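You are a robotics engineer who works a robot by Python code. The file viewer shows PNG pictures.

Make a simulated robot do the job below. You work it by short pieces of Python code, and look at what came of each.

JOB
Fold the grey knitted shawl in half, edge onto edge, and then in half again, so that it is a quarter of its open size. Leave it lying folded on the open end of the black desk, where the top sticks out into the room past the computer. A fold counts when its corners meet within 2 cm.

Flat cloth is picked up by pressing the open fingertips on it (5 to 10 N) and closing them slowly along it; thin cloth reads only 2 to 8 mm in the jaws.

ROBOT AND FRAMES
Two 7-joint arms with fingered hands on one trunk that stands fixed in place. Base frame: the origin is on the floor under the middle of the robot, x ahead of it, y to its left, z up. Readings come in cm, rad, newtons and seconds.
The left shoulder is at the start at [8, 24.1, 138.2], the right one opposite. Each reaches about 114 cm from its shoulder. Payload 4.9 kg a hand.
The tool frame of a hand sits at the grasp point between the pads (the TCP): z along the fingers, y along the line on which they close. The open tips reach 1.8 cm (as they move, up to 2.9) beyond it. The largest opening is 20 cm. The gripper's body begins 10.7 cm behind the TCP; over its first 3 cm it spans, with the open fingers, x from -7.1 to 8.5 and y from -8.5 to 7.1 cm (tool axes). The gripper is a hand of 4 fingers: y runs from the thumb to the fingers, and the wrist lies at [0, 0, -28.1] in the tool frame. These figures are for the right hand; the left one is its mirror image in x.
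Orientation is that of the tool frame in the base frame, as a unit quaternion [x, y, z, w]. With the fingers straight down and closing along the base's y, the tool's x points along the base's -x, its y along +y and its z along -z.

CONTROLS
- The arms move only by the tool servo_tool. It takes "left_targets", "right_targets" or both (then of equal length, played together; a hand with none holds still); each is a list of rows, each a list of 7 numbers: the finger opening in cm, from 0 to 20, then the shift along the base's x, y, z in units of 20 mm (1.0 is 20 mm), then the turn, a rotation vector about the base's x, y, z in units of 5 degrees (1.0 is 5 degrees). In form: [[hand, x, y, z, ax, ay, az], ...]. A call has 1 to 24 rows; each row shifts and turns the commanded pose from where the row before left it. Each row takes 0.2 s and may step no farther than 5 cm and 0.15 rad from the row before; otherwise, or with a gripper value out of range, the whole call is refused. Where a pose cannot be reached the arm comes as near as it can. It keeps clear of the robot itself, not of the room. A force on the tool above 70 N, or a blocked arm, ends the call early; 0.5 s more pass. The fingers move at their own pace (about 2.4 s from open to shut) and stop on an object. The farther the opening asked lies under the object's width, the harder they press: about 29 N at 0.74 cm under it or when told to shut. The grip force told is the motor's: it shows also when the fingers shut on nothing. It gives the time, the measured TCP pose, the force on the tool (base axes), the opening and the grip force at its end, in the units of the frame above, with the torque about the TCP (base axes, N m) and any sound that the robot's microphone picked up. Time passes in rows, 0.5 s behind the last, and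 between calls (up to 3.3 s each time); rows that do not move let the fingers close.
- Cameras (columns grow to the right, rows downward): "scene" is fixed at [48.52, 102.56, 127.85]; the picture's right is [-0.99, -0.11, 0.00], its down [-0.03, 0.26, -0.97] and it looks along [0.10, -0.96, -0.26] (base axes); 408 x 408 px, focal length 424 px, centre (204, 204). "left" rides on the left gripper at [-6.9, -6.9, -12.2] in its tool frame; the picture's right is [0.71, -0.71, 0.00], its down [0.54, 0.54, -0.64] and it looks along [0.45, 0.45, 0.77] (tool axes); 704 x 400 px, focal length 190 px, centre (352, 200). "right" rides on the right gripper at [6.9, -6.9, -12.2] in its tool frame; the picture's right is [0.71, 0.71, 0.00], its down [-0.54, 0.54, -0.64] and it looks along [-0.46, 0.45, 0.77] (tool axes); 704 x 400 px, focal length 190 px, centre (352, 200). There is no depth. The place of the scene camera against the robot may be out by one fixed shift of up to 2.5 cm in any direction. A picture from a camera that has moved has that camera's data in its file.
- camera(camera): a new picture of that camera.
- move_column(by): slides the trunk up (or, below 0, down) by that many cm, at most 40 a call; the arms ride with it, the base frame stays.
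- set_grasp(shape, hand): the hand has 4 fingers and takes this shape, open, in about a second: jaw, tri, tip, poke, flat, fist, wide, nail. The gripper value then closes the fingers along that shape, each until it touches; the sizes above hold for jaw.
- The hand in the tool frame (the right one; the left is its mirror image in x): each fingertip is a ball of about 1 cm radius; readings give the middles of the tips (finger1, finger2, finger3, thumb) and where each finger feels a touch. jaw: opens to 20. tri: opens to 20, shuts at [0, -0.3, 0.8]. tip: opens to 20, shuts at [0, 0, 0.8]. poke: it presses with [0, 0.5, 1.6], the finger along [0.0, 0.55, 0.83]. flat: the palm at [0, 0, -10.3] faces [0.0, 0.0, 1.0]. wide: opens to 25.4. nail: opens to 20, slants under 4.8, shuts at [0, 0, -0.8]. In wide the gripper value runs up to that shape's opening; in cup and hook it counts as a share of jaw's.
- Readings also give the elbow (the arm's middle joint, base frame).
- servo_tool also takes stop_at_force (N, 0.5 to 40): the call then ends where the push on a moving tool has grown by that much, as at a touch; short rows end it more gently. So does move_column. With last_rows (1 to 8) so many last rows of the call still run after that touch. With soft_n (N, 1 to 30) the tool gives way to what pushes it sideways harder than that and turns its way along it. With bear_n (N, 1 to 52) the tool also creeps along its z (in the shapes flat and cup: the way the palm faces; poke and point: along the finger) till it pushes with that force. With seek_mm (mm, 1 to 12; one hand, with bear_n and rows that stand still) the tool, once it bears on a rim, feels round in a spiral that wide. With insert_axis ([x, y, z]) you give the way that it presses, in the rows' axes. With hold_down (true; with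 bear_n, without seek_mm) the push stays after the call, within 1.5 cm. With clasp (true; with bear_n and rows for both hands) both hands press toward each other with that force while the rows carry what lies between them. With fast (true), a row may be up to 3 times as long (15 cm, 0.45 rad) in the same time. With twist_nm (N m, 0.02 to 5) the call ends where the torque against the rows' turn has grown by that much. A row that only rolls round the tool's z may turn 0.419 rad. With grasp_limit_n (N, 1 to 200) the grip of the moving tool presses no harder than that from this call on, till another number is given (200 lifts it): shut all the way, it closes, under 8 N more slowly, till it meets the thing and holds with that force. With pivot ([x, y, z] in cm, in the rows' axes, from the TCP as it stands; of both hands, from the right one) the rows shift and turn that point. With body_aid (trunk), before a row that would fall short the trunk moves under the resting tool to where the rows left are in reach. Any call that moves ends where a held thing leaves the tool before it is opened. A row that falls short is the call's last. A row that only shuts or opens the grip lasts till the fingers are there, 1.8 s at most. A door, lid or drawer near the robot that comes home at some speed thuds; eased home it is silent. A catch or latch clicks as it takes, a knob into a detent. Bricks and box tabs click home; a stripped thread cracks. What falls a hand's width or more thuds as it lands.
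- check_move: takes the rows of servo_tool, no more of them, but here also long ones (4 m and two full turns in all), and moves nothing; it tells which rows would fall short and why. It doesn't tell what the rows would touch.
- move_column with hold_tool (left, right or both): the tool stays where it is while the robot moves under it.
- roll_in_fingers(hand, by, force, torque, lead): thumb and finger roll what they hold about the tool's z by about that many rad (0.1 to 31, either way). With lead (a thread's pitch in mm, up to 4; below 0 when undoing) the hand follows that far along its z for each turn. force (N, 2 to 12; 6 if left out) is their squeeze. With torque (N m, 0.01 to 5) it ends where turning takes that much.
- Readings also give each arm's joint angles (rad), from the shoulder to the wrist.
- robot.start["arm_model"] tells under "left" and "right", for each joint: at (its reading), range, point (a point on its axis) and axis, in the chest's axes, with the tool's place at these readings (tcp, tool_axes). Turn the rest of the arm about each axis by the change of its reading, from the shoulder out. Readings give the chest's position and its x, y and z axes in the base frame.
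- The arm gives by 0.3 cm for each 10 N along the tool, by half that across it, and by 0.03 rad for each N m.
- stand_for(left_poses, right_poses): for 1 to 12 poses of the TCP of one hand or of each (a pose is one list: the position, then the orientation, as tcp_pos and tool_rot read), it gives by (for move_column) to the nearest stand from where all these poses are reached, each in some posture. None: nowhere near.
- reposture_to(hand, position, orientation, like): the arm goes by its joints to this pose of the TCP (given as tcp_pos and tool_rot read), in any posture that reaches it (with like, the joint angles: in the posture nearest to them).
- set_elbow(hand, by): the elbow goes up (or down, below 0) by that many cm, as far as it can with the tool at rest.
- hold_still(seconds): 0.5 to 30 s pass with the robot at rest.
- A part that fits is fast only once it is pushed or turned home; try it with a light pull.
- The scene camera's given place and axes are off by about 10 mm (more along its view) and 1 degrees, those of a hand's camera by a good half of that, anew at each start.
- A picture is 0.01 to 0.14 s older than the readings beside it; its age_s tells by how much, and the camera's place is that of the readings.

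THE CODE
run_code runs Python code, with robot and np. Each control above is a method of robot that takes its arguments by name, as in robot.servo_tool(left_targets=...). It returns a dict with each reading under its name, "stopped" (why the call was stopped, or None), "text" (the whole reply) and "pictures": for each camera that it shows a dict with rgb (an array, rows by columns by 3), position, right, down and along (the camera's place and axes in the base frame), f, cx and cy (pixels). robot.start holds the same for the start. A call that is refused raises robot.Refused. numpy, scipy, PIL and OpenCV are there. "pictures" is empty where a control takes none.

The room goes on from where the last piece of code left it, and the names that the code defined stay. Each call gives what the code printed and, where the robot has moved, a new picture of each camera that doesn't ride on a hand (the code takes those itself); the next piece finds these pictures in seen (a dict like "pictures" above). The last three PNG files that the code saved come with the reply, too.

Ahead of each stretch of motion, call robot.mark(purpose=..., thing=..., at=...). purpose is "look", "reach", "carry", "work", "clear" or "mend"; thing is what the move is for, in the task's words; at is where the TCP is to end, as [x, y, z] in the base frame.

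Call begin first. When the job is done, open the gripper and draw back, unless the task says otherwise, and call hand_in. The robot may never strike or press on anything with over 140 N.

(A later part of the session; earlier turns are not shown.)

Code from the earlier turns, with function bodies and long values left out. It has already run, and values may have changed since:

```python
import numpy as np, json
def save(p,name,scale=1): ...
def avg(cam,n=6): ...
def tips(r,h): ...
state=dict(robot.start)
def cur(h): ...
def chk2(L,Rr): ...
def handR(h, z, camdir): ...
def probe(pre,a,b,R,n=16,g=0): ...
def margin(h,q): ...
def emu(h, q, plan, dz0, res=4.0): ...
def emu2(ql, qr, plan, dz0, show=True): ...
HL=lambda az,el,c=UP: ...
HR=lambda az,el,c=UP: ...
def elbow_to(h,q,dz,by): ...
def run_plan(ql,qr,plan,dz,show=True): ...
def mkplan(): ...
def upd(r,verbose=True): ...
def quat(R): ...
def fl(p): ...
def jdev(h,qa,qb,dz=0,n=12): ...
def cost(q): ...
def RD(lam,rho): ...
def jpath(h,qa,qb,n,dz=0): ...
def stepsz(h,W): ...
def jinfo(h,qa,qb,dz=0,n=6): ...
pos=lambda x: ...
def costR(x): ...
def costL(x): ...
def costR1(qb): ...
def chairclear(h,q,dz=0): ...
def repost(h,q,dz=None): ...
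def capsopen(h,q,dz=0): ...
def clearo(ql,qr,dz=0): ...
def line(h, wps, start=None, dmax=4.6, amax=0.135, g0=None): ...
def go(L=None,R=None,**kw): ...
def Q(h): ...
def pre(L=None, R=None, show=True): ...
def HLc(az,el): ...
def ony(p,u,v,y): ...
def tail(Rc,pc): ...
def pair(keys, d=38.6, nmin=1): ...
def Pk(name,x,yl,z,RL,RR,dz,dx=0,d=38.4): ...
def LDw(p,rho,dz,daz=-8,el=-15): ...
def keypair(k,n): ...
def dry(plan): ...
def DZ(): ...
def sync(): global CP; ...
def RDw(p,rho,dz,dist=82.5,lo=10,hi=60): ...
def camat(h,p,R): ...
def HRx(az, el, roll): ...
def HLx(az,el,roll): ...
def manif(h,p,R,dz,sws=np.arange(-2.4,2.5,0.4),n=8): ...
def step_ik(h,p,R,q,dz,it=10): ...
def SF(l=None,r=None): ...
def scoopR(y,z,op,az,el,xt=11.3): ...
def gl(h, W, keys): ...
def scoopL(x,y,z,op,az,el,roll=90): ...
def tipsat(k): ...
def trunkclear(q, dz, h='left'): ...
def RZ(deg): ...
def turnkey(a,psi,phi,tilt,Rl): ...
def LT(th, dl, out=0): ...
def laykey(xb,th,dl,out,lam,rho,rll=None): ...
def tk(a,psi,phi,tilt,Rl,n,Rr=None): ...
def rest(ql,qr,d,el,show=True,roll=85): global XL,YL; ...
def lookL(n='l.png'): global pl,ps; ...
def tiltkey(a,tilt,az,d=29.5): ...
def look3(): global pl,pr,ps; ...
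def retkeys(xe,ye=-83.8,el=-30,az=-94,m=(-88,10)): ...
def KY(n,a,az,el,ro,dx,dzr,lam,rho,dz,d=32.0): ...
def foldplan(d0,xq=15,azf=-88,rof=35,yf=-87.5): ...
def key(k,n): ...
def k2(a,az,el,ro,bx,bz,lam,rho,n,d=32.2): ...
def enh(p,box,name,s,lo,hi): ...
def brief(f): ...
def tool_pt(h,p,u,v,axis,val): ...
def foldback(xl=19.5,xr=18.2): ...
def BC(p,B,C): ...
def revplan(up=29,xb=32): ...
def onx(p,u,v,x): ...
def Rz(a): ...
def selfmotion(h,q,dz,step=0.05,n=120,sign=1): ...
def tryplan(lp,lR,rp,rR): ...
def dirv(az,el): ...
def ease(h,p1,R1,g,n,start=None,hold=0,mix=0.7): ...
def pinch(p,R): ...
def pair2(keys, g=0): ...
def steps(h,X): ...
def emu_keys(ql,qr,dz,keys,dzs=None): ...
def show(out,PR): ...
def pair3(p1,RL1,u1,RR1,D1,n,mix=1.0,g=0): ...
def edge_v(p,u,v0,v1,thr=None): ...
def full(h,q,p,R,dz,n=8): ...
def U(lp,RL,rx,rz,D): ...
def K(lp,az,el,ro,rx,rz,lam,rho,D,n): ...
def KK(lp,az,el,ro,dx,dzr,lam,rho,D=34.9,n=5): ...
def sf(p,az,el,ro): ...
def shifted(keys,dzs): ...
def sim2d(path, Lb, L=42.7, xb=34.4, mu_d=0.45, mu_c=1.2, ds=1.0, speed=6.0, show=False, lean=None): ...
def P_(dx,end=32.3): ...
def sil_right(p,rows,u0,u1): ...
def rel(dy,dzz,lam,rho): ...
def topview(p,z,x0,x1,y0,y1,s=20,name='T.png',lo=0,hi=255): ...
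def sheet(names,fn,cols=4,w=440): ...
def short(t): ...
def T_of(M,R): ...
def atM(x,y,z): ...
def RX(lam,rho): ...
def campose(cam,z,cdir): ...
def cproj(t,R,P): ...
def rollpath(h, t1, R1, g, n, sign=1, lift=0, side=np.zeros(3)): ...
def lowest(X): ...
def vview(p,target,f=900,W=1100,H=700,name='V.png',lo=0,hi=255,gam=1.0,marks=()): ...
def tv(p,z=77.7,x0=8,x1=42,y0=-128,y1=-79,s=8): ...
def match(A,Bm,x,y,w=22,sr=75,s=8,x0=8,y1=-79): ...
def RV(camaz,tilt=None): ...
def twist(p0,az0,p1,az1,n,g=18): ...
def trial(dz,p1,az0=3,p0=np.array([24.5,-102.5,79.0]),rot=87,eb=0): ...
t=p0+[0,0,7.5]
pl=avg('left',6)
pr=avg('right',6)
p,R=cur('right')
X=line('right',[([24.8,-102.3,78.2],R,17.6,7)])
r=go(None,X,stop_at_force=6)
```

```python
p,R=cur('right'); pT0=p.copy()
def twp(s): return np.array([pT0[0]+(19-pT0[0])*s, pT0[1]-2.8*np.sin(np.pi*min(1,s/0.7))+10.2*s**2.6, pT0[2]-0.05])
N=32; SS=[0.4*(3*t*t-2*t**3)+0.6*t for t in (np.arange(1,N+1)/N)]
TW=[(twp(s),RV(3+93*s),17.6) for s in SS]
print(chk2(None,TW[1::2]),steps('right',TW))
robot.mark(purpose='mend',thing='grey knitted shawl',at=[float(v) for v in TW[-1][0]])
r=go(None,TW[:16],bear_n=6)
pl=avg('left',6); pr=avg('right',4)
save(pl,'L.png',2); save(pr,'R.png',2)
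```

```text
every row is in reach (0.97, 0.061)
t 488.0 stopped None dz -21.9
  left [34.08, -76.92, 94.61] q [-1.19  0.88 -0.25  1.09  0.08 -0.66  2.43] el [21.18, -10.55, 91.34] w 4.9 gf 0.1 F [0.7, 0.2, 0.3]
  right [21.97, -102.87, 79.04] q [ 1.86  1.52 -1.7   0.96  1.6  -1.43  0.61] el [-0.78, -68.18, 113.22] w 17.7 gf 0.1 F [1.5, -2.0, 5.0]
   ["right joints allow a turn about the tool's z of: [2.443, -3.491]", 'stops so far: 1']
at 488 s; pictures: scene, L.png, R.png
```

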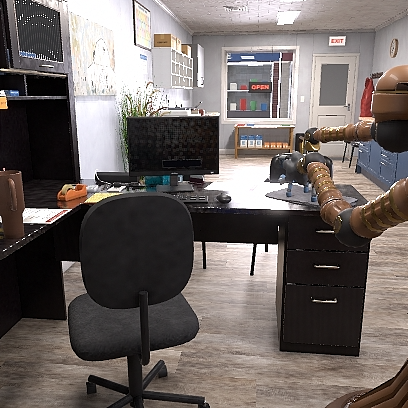

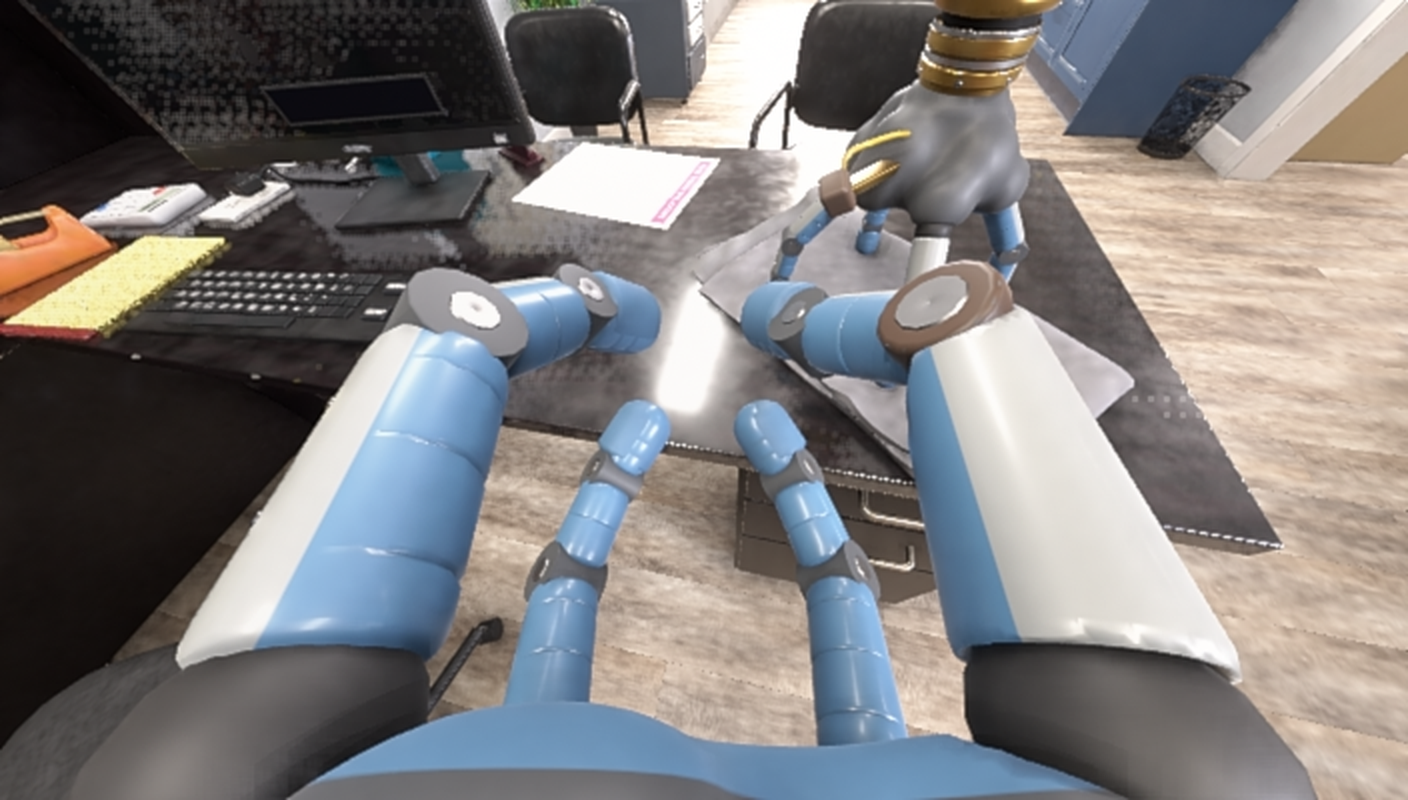

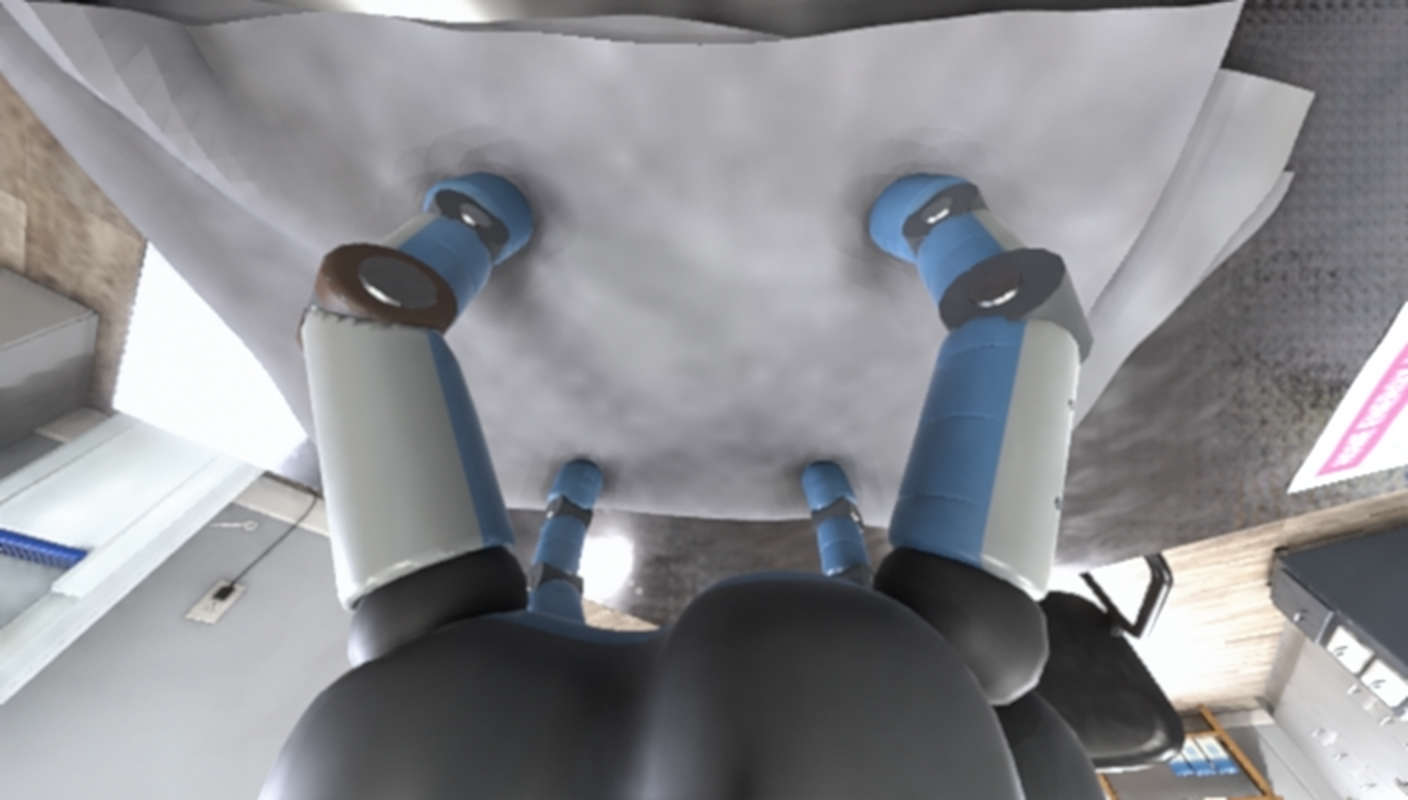

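```python
robot.mark(purpose='mend',thing='grey knitted shawl',at=[19,-92.3,79])
r=go(None,TW[16:],bear_n=6)
print(short(r['text']))
```

```text
t 491.7 stopped None dz -21.9
  left [34.1, -76.91, 94.62] q [-1.19  0.89 -0.25  1.09  0.08 -0.66  2.42] el [21.18, -10.55, 91.34] w 4.9 gf 0.0 F [0.5, -0.5, 0.6]
  right [18.82, -92.53, 79.07] q [ 1.88  1.98 -2.38  1.48  2.2  -0.89 -0.13] el [-2.42, -65.29, 131.3] w 17.72 gf 0.0 F [0.3, -1.3, 5.7]
   ["right joints allow a turn about the tool's z of: [3.142, -2.793]", 'stops so far: 1']
t: 491.7 left_tcp_pos: [34.1, -76.91, 94.62] left_tool_rot: [0.239, 0.762, -0.518, 0.307] left_ft_fo
at 492 s; pictures: scene
```

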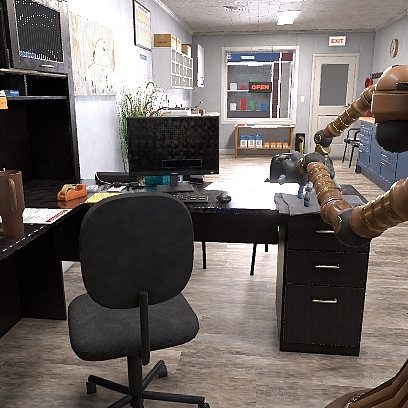

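```python
pl=avg('left',4); pr=avg('right',4)
save(pl,'a_l.png',2); save(pr,'a_r.png',2)
import inspect
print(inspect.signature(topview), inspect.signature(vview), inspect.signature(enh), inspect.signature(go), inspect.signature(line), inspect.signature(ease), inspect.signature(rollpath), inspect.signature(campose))
topview(pl,77,-10,50,-115,-70,15,'a_tl.png',0,200)
```

```text
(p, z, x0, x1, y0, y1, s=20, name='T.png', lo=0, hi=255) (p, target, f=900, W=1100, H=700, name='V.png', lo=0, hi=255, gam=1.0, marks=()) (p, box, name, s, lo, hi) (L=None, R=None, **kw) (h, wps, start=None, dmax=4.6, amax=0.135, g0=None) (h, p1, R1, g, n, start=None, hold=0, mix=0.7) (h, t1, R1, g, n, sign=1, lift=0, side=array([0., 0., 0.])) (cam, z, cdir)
at 492 s; pictures: a_l.png, a_r.png, a_tl.png
```

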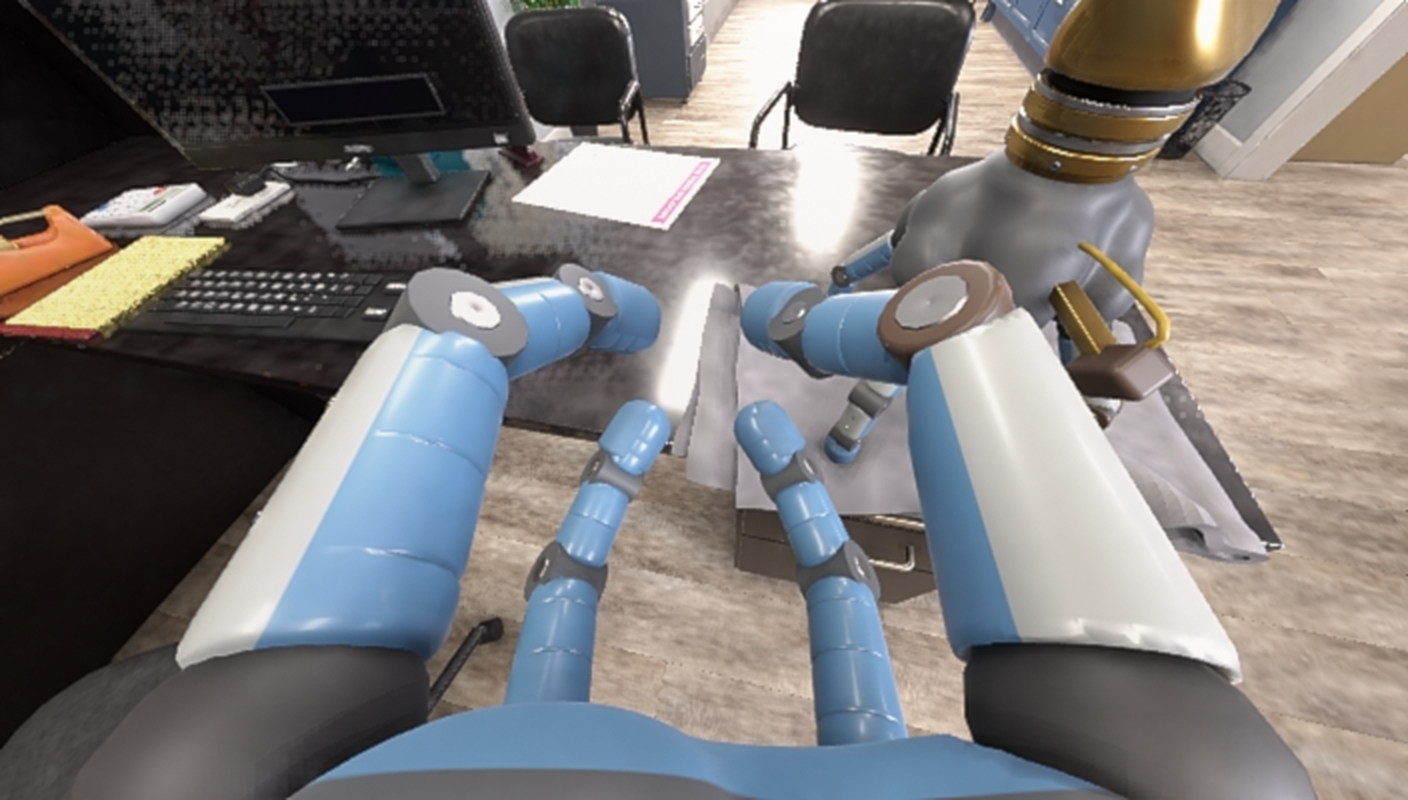

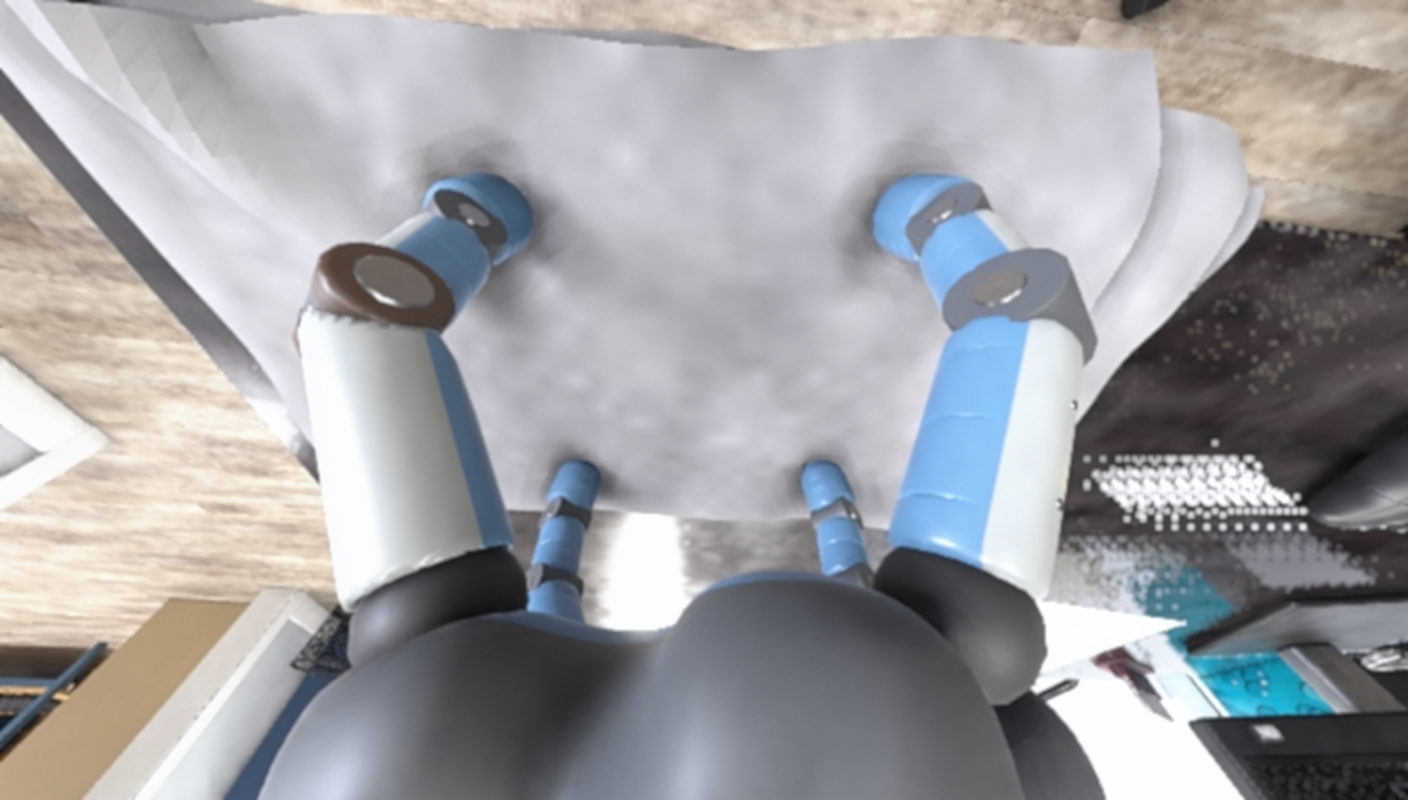

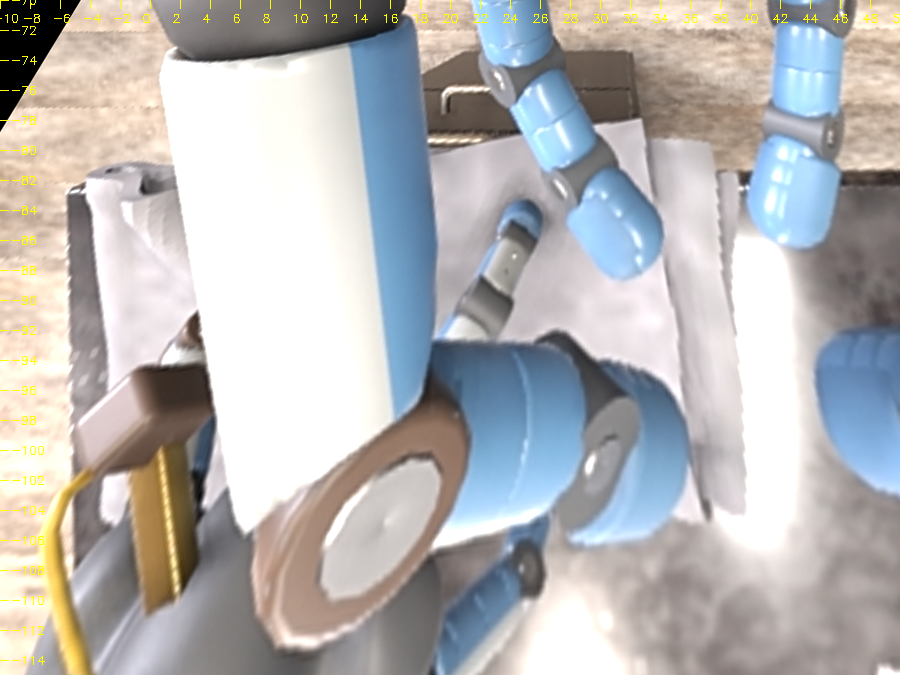

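```python
v=vview(pl,[35,-81,77],f=1100,name='b1.png',lo=30,hi=240)
v2=vview(pl,[0,-83,77],f=1800,name='b2.png',lo=30,hi=240)
v3=vview(pr,[35,-81,77],f=900,name='b3.png',lo=80,hi=250)
print(tips(state,'right'))
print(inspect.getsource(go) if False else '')
```

```text
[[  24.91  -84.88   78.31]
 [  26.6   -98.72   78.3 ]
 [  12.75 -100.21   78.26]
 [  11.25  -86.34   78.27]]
at 492 s; pictures: b1.png, b2.png, b3.png
```

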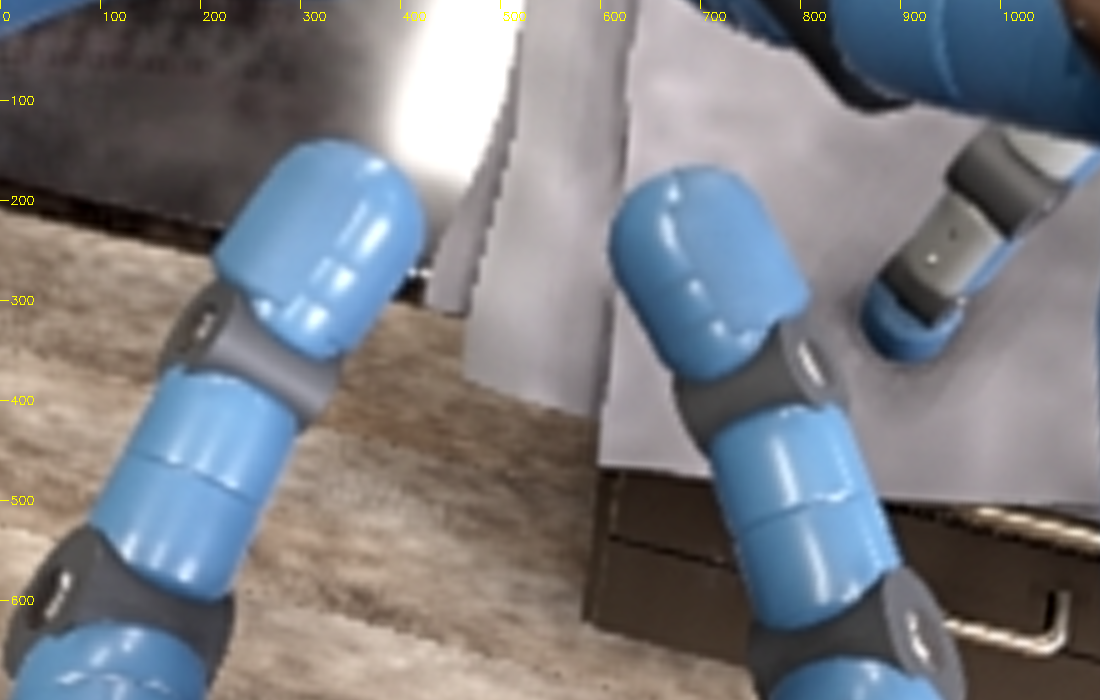

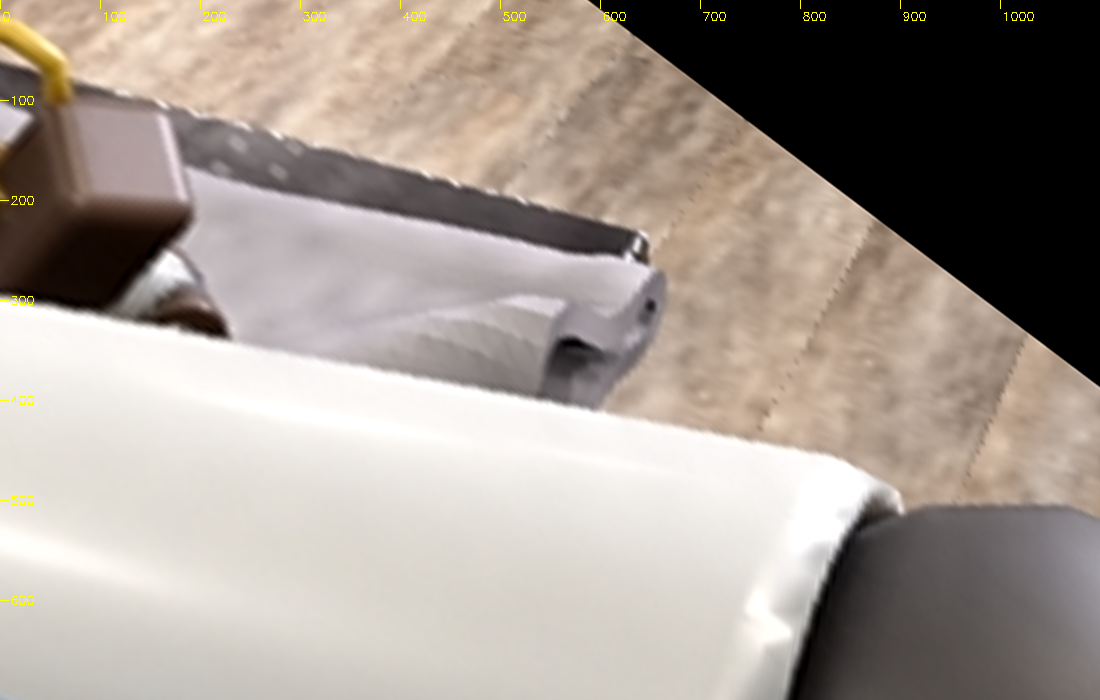

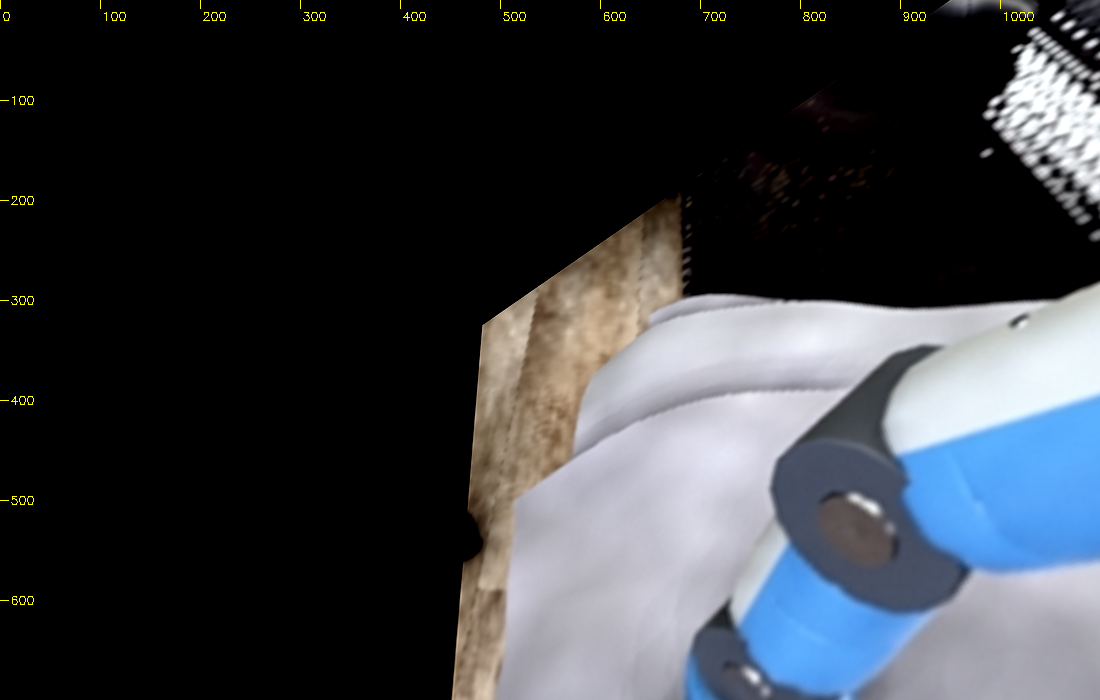

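```python
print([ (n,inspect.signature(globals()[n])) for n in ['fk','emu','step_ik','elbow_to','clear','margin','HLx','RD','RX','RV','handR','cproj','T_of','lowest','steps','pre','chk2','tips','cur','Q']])
for pos,R in [([39,-70,75],HLx(-74,-10,170)),([37,-70,77],HLx(-76,-10,170)),([37,-70,78],HLx(-76,-15,170)),([36,-68,76],HLx(-76,-10,170))]:
    for sg in (1,-1):
        rows,roll=rollpath('left',pos,R,4.9,16,sign=sg)
        try:
            print(pos,sg,roll,chk2(rows,None))
        except Exception as e: print('err',e)
```

```text
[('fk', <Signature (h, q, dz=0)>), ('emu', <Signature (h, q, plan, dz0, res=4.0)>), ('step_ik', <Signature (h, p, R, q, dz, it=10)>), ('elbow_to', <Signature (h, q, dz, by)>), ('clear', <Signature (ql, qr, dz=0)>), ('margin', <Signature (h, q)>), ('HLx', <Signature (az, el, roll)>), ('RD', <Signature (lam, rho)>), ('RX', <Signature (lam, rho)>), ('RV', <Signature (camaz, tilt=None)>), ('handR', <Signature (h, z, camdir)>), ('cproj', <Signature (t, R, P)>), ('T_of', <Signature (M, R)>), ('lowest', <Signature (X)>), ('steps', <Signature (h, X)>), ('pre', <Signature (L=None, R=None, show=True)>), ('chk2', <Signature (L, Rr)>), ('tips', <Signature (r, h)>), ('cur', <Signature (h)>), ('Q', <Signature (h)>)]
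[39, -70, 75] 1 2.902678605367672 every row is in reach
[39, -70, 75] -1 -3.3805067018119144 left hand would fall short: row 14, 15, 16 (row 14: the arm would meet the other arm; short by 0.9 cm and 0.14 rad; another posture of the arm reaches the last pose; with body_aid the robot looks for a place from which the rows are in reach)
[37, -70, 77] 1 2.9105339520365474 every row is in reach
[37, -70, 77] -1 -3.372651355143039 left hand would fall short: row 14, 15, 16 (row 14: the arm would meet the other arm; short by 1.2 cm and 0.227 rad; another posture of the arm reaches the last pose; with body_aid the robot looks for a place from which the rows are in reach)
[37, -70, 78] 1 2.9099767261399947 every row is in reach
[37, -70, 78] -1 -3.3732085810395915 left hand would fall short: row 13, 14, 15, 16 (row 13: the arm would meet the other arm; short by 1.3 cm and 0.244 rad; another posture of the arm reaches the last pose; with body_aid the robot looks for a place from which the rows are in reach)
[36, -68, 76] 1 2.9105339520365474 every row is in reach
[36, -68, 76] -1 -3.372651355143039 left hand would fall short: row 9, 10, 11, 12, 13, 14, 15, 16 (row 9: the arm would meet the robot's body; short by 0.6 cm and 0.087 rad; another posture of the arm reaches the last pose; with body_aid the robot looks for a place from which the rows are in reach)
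at 492 s; pictures: scene
```

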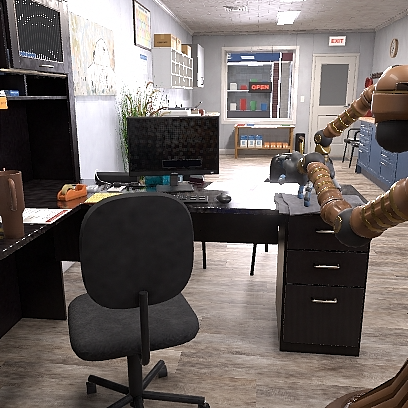

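```python
camL=np.array([-6.9,-6.9,-12.2])
def Rm(R): 
    return R.as_matrix() if hasattr(R,'as_matrix') else np.array(R)
for roll in (90,-90,120,-120):
    R=HLx(-76,-15,roll); print(roll, np.round(Rm(R)@camL,1))
for pos,R in [([34,-72,72],HLx(-76,-15,90)),([34,-72,72],HLx(-76,-15,-90)),([34,-72,74],HLx(-76,-15,120)),([34,-72,74],HLx(-76,-15,-120)),([34,-70,70],HLx(-76,-20,90)),([34,-70,70],HLx(-76,-20,-90))]:
    rows=ease('left',pos,R,4.9,18)
    try:
        print(pos,np.round(np.array(pos)+Rm(R)@camL,1),chk2(rows,None))
    except Exception as e: print('err',e)
```

```text
90 [-12.3   9.1   3.2]
-90 [ 6.6 13.8  3.2]
120 [-11.4  10.6  -1.6]
-120 [ 5.  14.7 -1.6]
[34, -72, 72] [ 21.7 -62.9  75.2] every row is in reach
[34, -72, 72] [ 40.6 -58.2  75.2] every row is in reach
[34, -72, 74] [ 22.6 -61.4  72.4] every row is in reach
[34, -72, 74] [ 39.  -57.3  72.4] every row is in reach
[34, -70, 70] [ 21.8 -61.2  74.2] every row is in reach
[34, -70, 70] [ 40.7 -56.5  74.2] every row is in reach
at 492 s; pictures: scene
```

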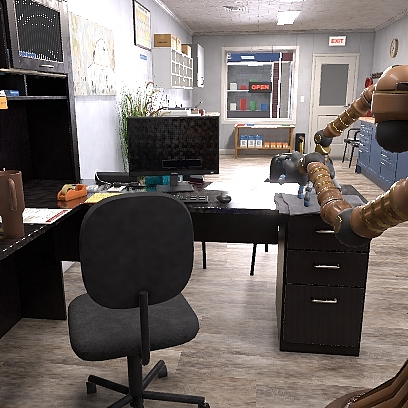

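```python
rows,roll=rollpath('left',[37.5,-73.5,78],HLx(-74,-16,180),5.5,18,sign=1)
print(roll,chk2(rows,None))
print(np.round([r_[0] for r_ in rows],1)[::3])
pre(rows,None)
```

```text
3.074783837550094 every row is in reach
[[ 34.2 -76.8  94.2]
 [ 34.6 -76.4  92. ]
 [ 35.3 -75.7  88.8]
 [ 36.1 -75.   85.1]
 [ 36.8 -74.2  81.6]
 [ 37.3 -73.7  79. ]]
left 18 [-0.78  1.11 -1.5   0.95 -0.21 -0.46  0.69] e0.00 (0.68, 7) [34. -8. 96.]
right 18 [ 1.88  1.98 -2.38  1.48  2.2  -0.89 -0.13] e0.00 (-0.02, 1) [ -2. -66. 131.]
clear (np.float64(10.7), 'fing', 'palm') | every row is in reach
at 492 s; pictures: scene
```

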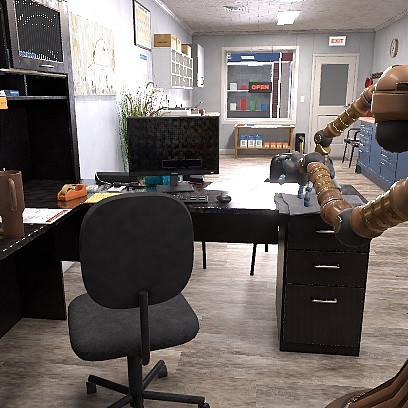

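```python
robot.mark(purpose='reach',thing='corners of the grey knitted shawl',at=[37.5,-73.5,78])
r=go(rows,None)
print(short(r['text']))
pl=avg('left',6); print(pl['position'])
save(pl,'a_l.png',2)
v=vview(pl,[35,-82,76],f=1700,name='b1.png',lo=0,hi=220,gam=0.7)
```

```text
Traceback (most recent call last):
  File "code349", line 2, in <module>
    r=go(rows,None)
  File "code30", line 18, in go
    return upd(robot.servo_tool(**a,**kw))
               ~~~~~~~~~~~~~~~~^^^^^^^^^^
Refused: row 3 steps farther than a row can; nothing moved
at 492 s; pictures: scene
```

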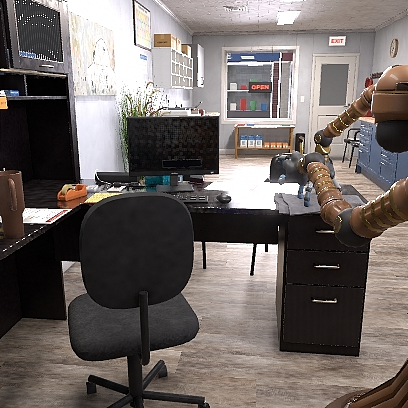

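```python
r=go(rows,None,fast=True)
print(short(r['text']))
pl=avg('left',6); print(pl['position'])
save(pl,'a_l.png',2)
v=vview(pl,[35,-82,76],f=1700,name='b1.png',lo=0,hi=220,gam=0.7)
```

```text
t 495.8 stopped None dz -21.9
  left [37.59, -73.32, 77.98] q [-0.78  1.11 -1.52  0.95 -0.24 -0.46  0.73] el [34.09, -7.25, 96.79] w 5.35 gf 0.1 F [0.0, 0.2, -0.7]
  right [18.83, -92.5, 79.03] q [ 1.87  2.   -2.41  1.48  2.23 -0.87 -0.16] el [-1.48, -65.06, 131.8] w 17.72 gf 0.0 F [0.7, -1.2, 6.8]
   ["left joints allow a turn about the tool's z of: [4.712, -5.585]", 'stops so far: 1']
t: 495.8 left_tcp_pos: [37.59, -73.32, 77.98] left_tool_rot: [0.772, -0.202, 0.306, 0.519] left_ft_f
[ 33.74 -59.34  71.99]
at 496 s; pictures: scene, a_l.png, b1.png
```

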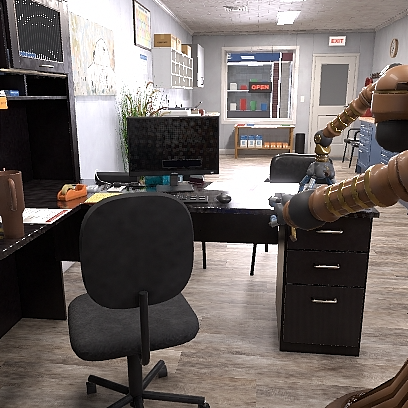

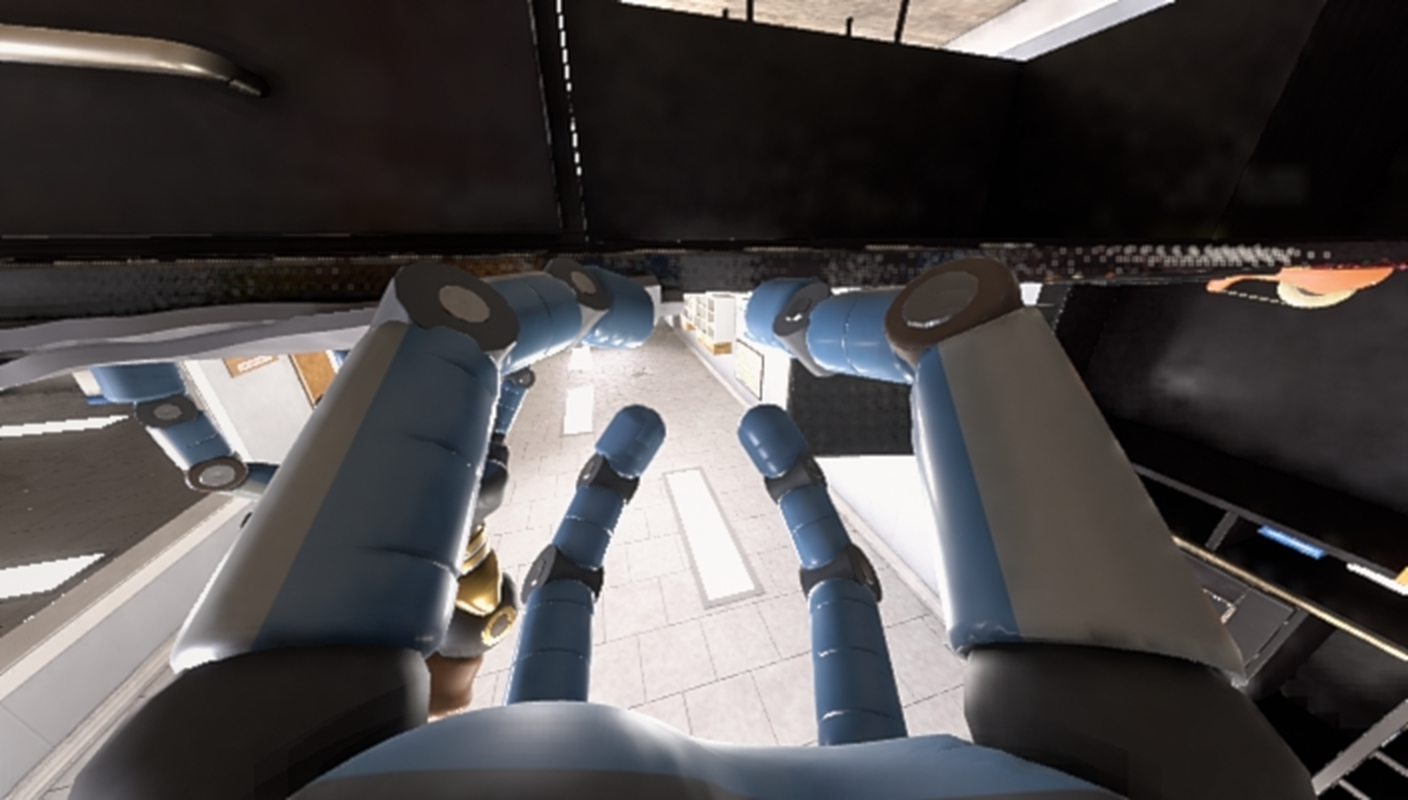

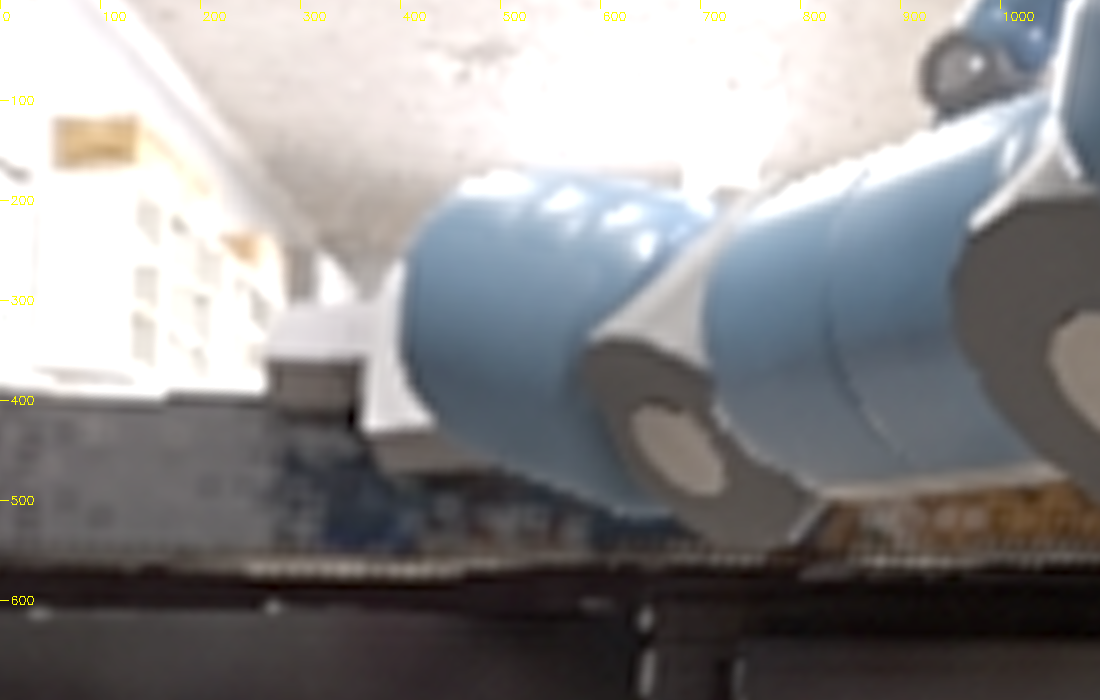

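```python
v=vview(pl,[15,-82,76],f=1700,name='b1.png',lo=0,hi=220,gam=0.7)
v2=vview(pl,[3,-82,76],f=2600,name='b2.png',lo=0,hi=220,gam=0.7)
v3=vview(pl,[35,-82,76],f=1700,name='b3.png',lo=0,hi=220,gam=0.7)
for u_,v_ in [(270,360),(270,410),(362,430),(370,472),(100,395),(100,560)]:
    print((u_,v_),[np.round(ony(v3,u_,v_,y_),2) for y_ in (-83.3,-82.3,-80.5)])
```

```text
(270, 360) [array([ 39.13, -83.3 ,  76.12]), array([ 38.9 , -82.3 ,  75.95]), array([ 38.5 , -80.5 ,  75.64])]
(270, 410) [array([ 39.1 , -83.3 ,  75.39]), array([ 38.88, -82.3 ,  75.25]), array([ 38.48, -80.5 ,  75.  ])]
(362, 430) [array([ 37.77, -83.3 ,  75.09]), array([ 37.6 , -82.3 ,  74.96]), array([ 37.3 , -80.5 ,  74.73])]
(370, 472) [array([ 37.64, -83.3 ,  74.49]), array([ 37.48, -82.3 ,  74.39]), array([ 37.18, -80.5 ,  74.2 ])]
(100, 395) [array([ 41.6 , -83.3 ,  75.63]), array([ 41.27, -82.3 ,  75.48]), array([ 40.68, -80.5 ,  75.21])]
(100, 560) [array([ 41.49, -83.3 ,  73.26]), array([ 41.17, -82.3 ,  73.2 ]), array([ 40.58, -80.5 ,  73.11])]
at 496 s; pictures: b1.png, b2.png, b3.png
```

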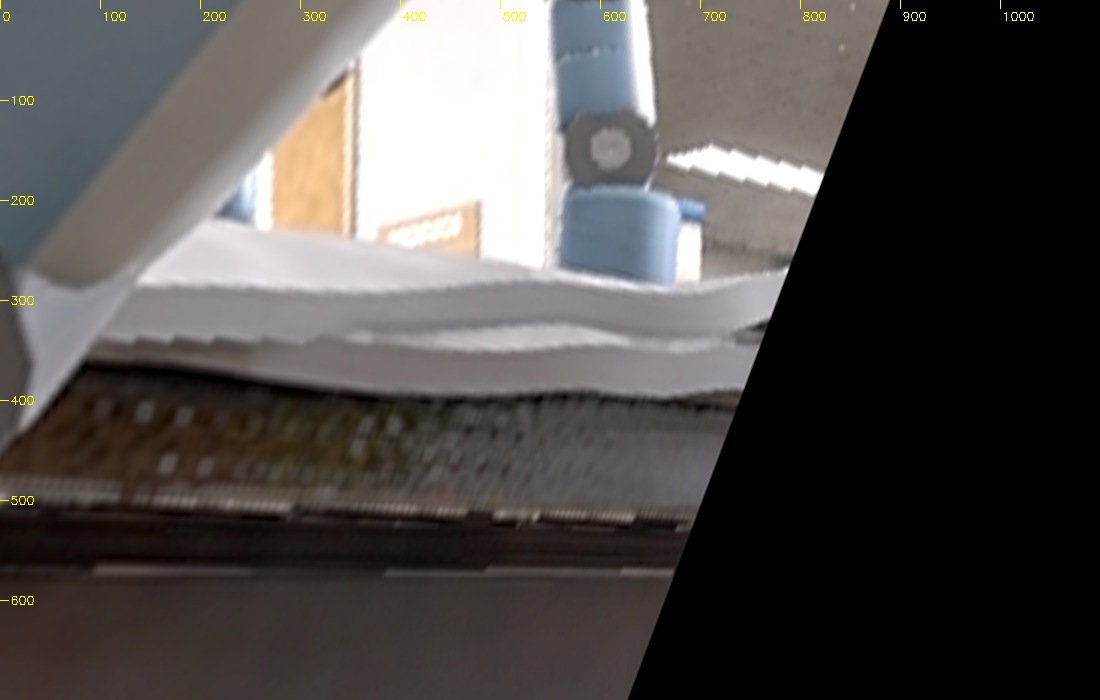

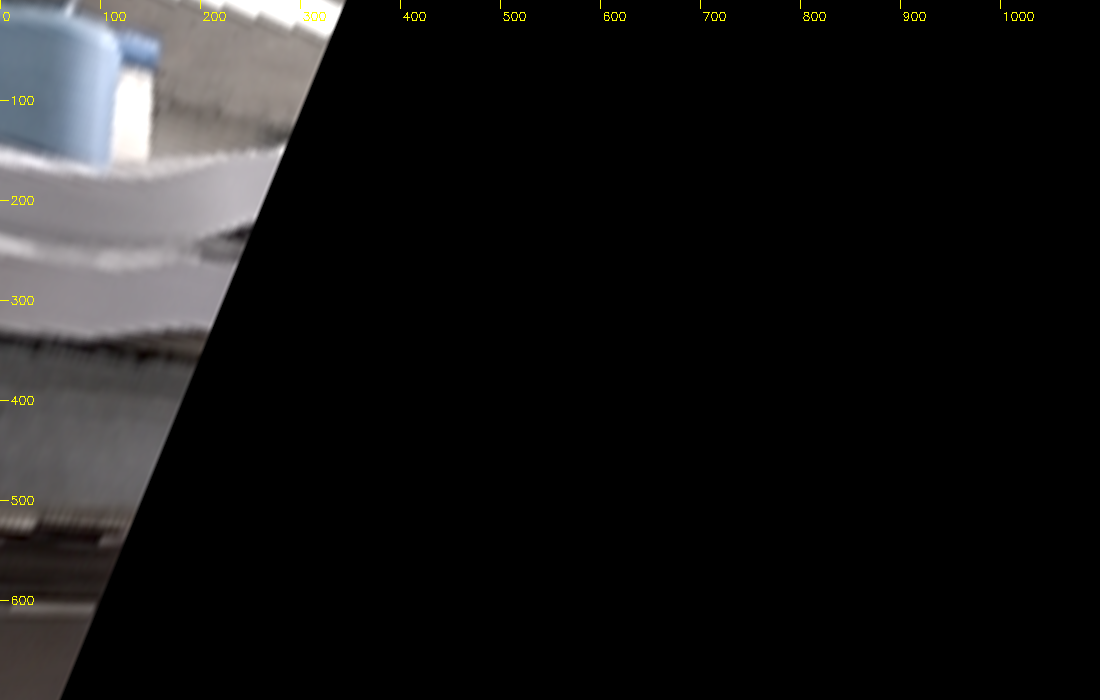

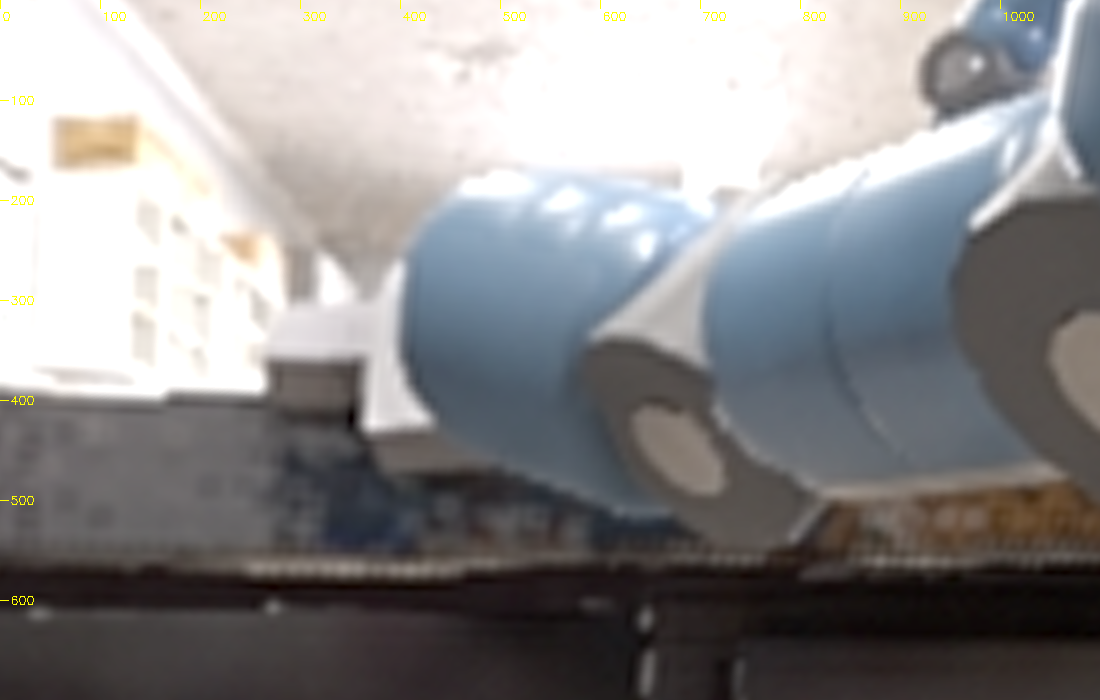

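```python
c0=np.array([34.1,-76.91,94.62])+Rm(HLx(-77,-16,3))@camL
pr=avg('right',4)
save(pr,'a_r.png',2)
def ray(p,u,v):
    d=np.array(p['along'])+np.array(p['right'])*(u-p['cx'])/p['f']+np.array(p['down'])*(v-p['cy'])/p['f']
    return np.array(p['position']),d/np.linalg.norm(d)
def tri2(*rays):
    A=np.zeros((3,3));b=np.zeros(3)
    for o,d in rays:
        M=np.eye(3)-np.outer(d,d);A+=M;b+=M@o
    X=np.linalg.solve(A,b)
    return np.round(X,2),[round(float(np.linalg.norm(np.cross(X-o,d))),2) for o,d in rays]
def r2(o,P):
    d=np.array(P)-o;return o,d/np.linalg.norm(d)
print(c0,pr['position'])
print('T4',tri2(r2(c0,[32.7,-77.9,77]),ray(pr,1153/2,50/2)))
print('T3',tri2(r2(c0,[37.3,-79.4,77]),ray(pr,1236/2,128/2),ray(v3,362,430)))
print('T3b',tri2(r2(c0,[37.3,-79.4,77]),ray(v3,362,430)))
print('C',tri2(r2(c0,[39.0,-81.4,77]),ray(v3,270,360)))
print('desk edge old',[np.round(c0+(np.array([44,-82.3,77])-c0)*(c0[2]-75.6)/(c0[2]-77),2)])
```

```text
[ 31.57 -68.22 107.35] [ 17.65 -82.77  91.3 ]
T4 (array([ 33.11, -79.69,  72.94]), [0.53, 0.53])
T3 (array([ 37.53, -81.14,  74.37]), [0.79, 0.79, 0.46])
T3b (array([ 37.49, -80.27,  74.73]), [0.24, 0.24])
C (array([ 39.04, -81.91,  75.92]), [0.22, 0.22])
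desk edge old [array([ 44.57, -82.95,  75.6 ])]
at 496 s; pictures: a_r.png
```

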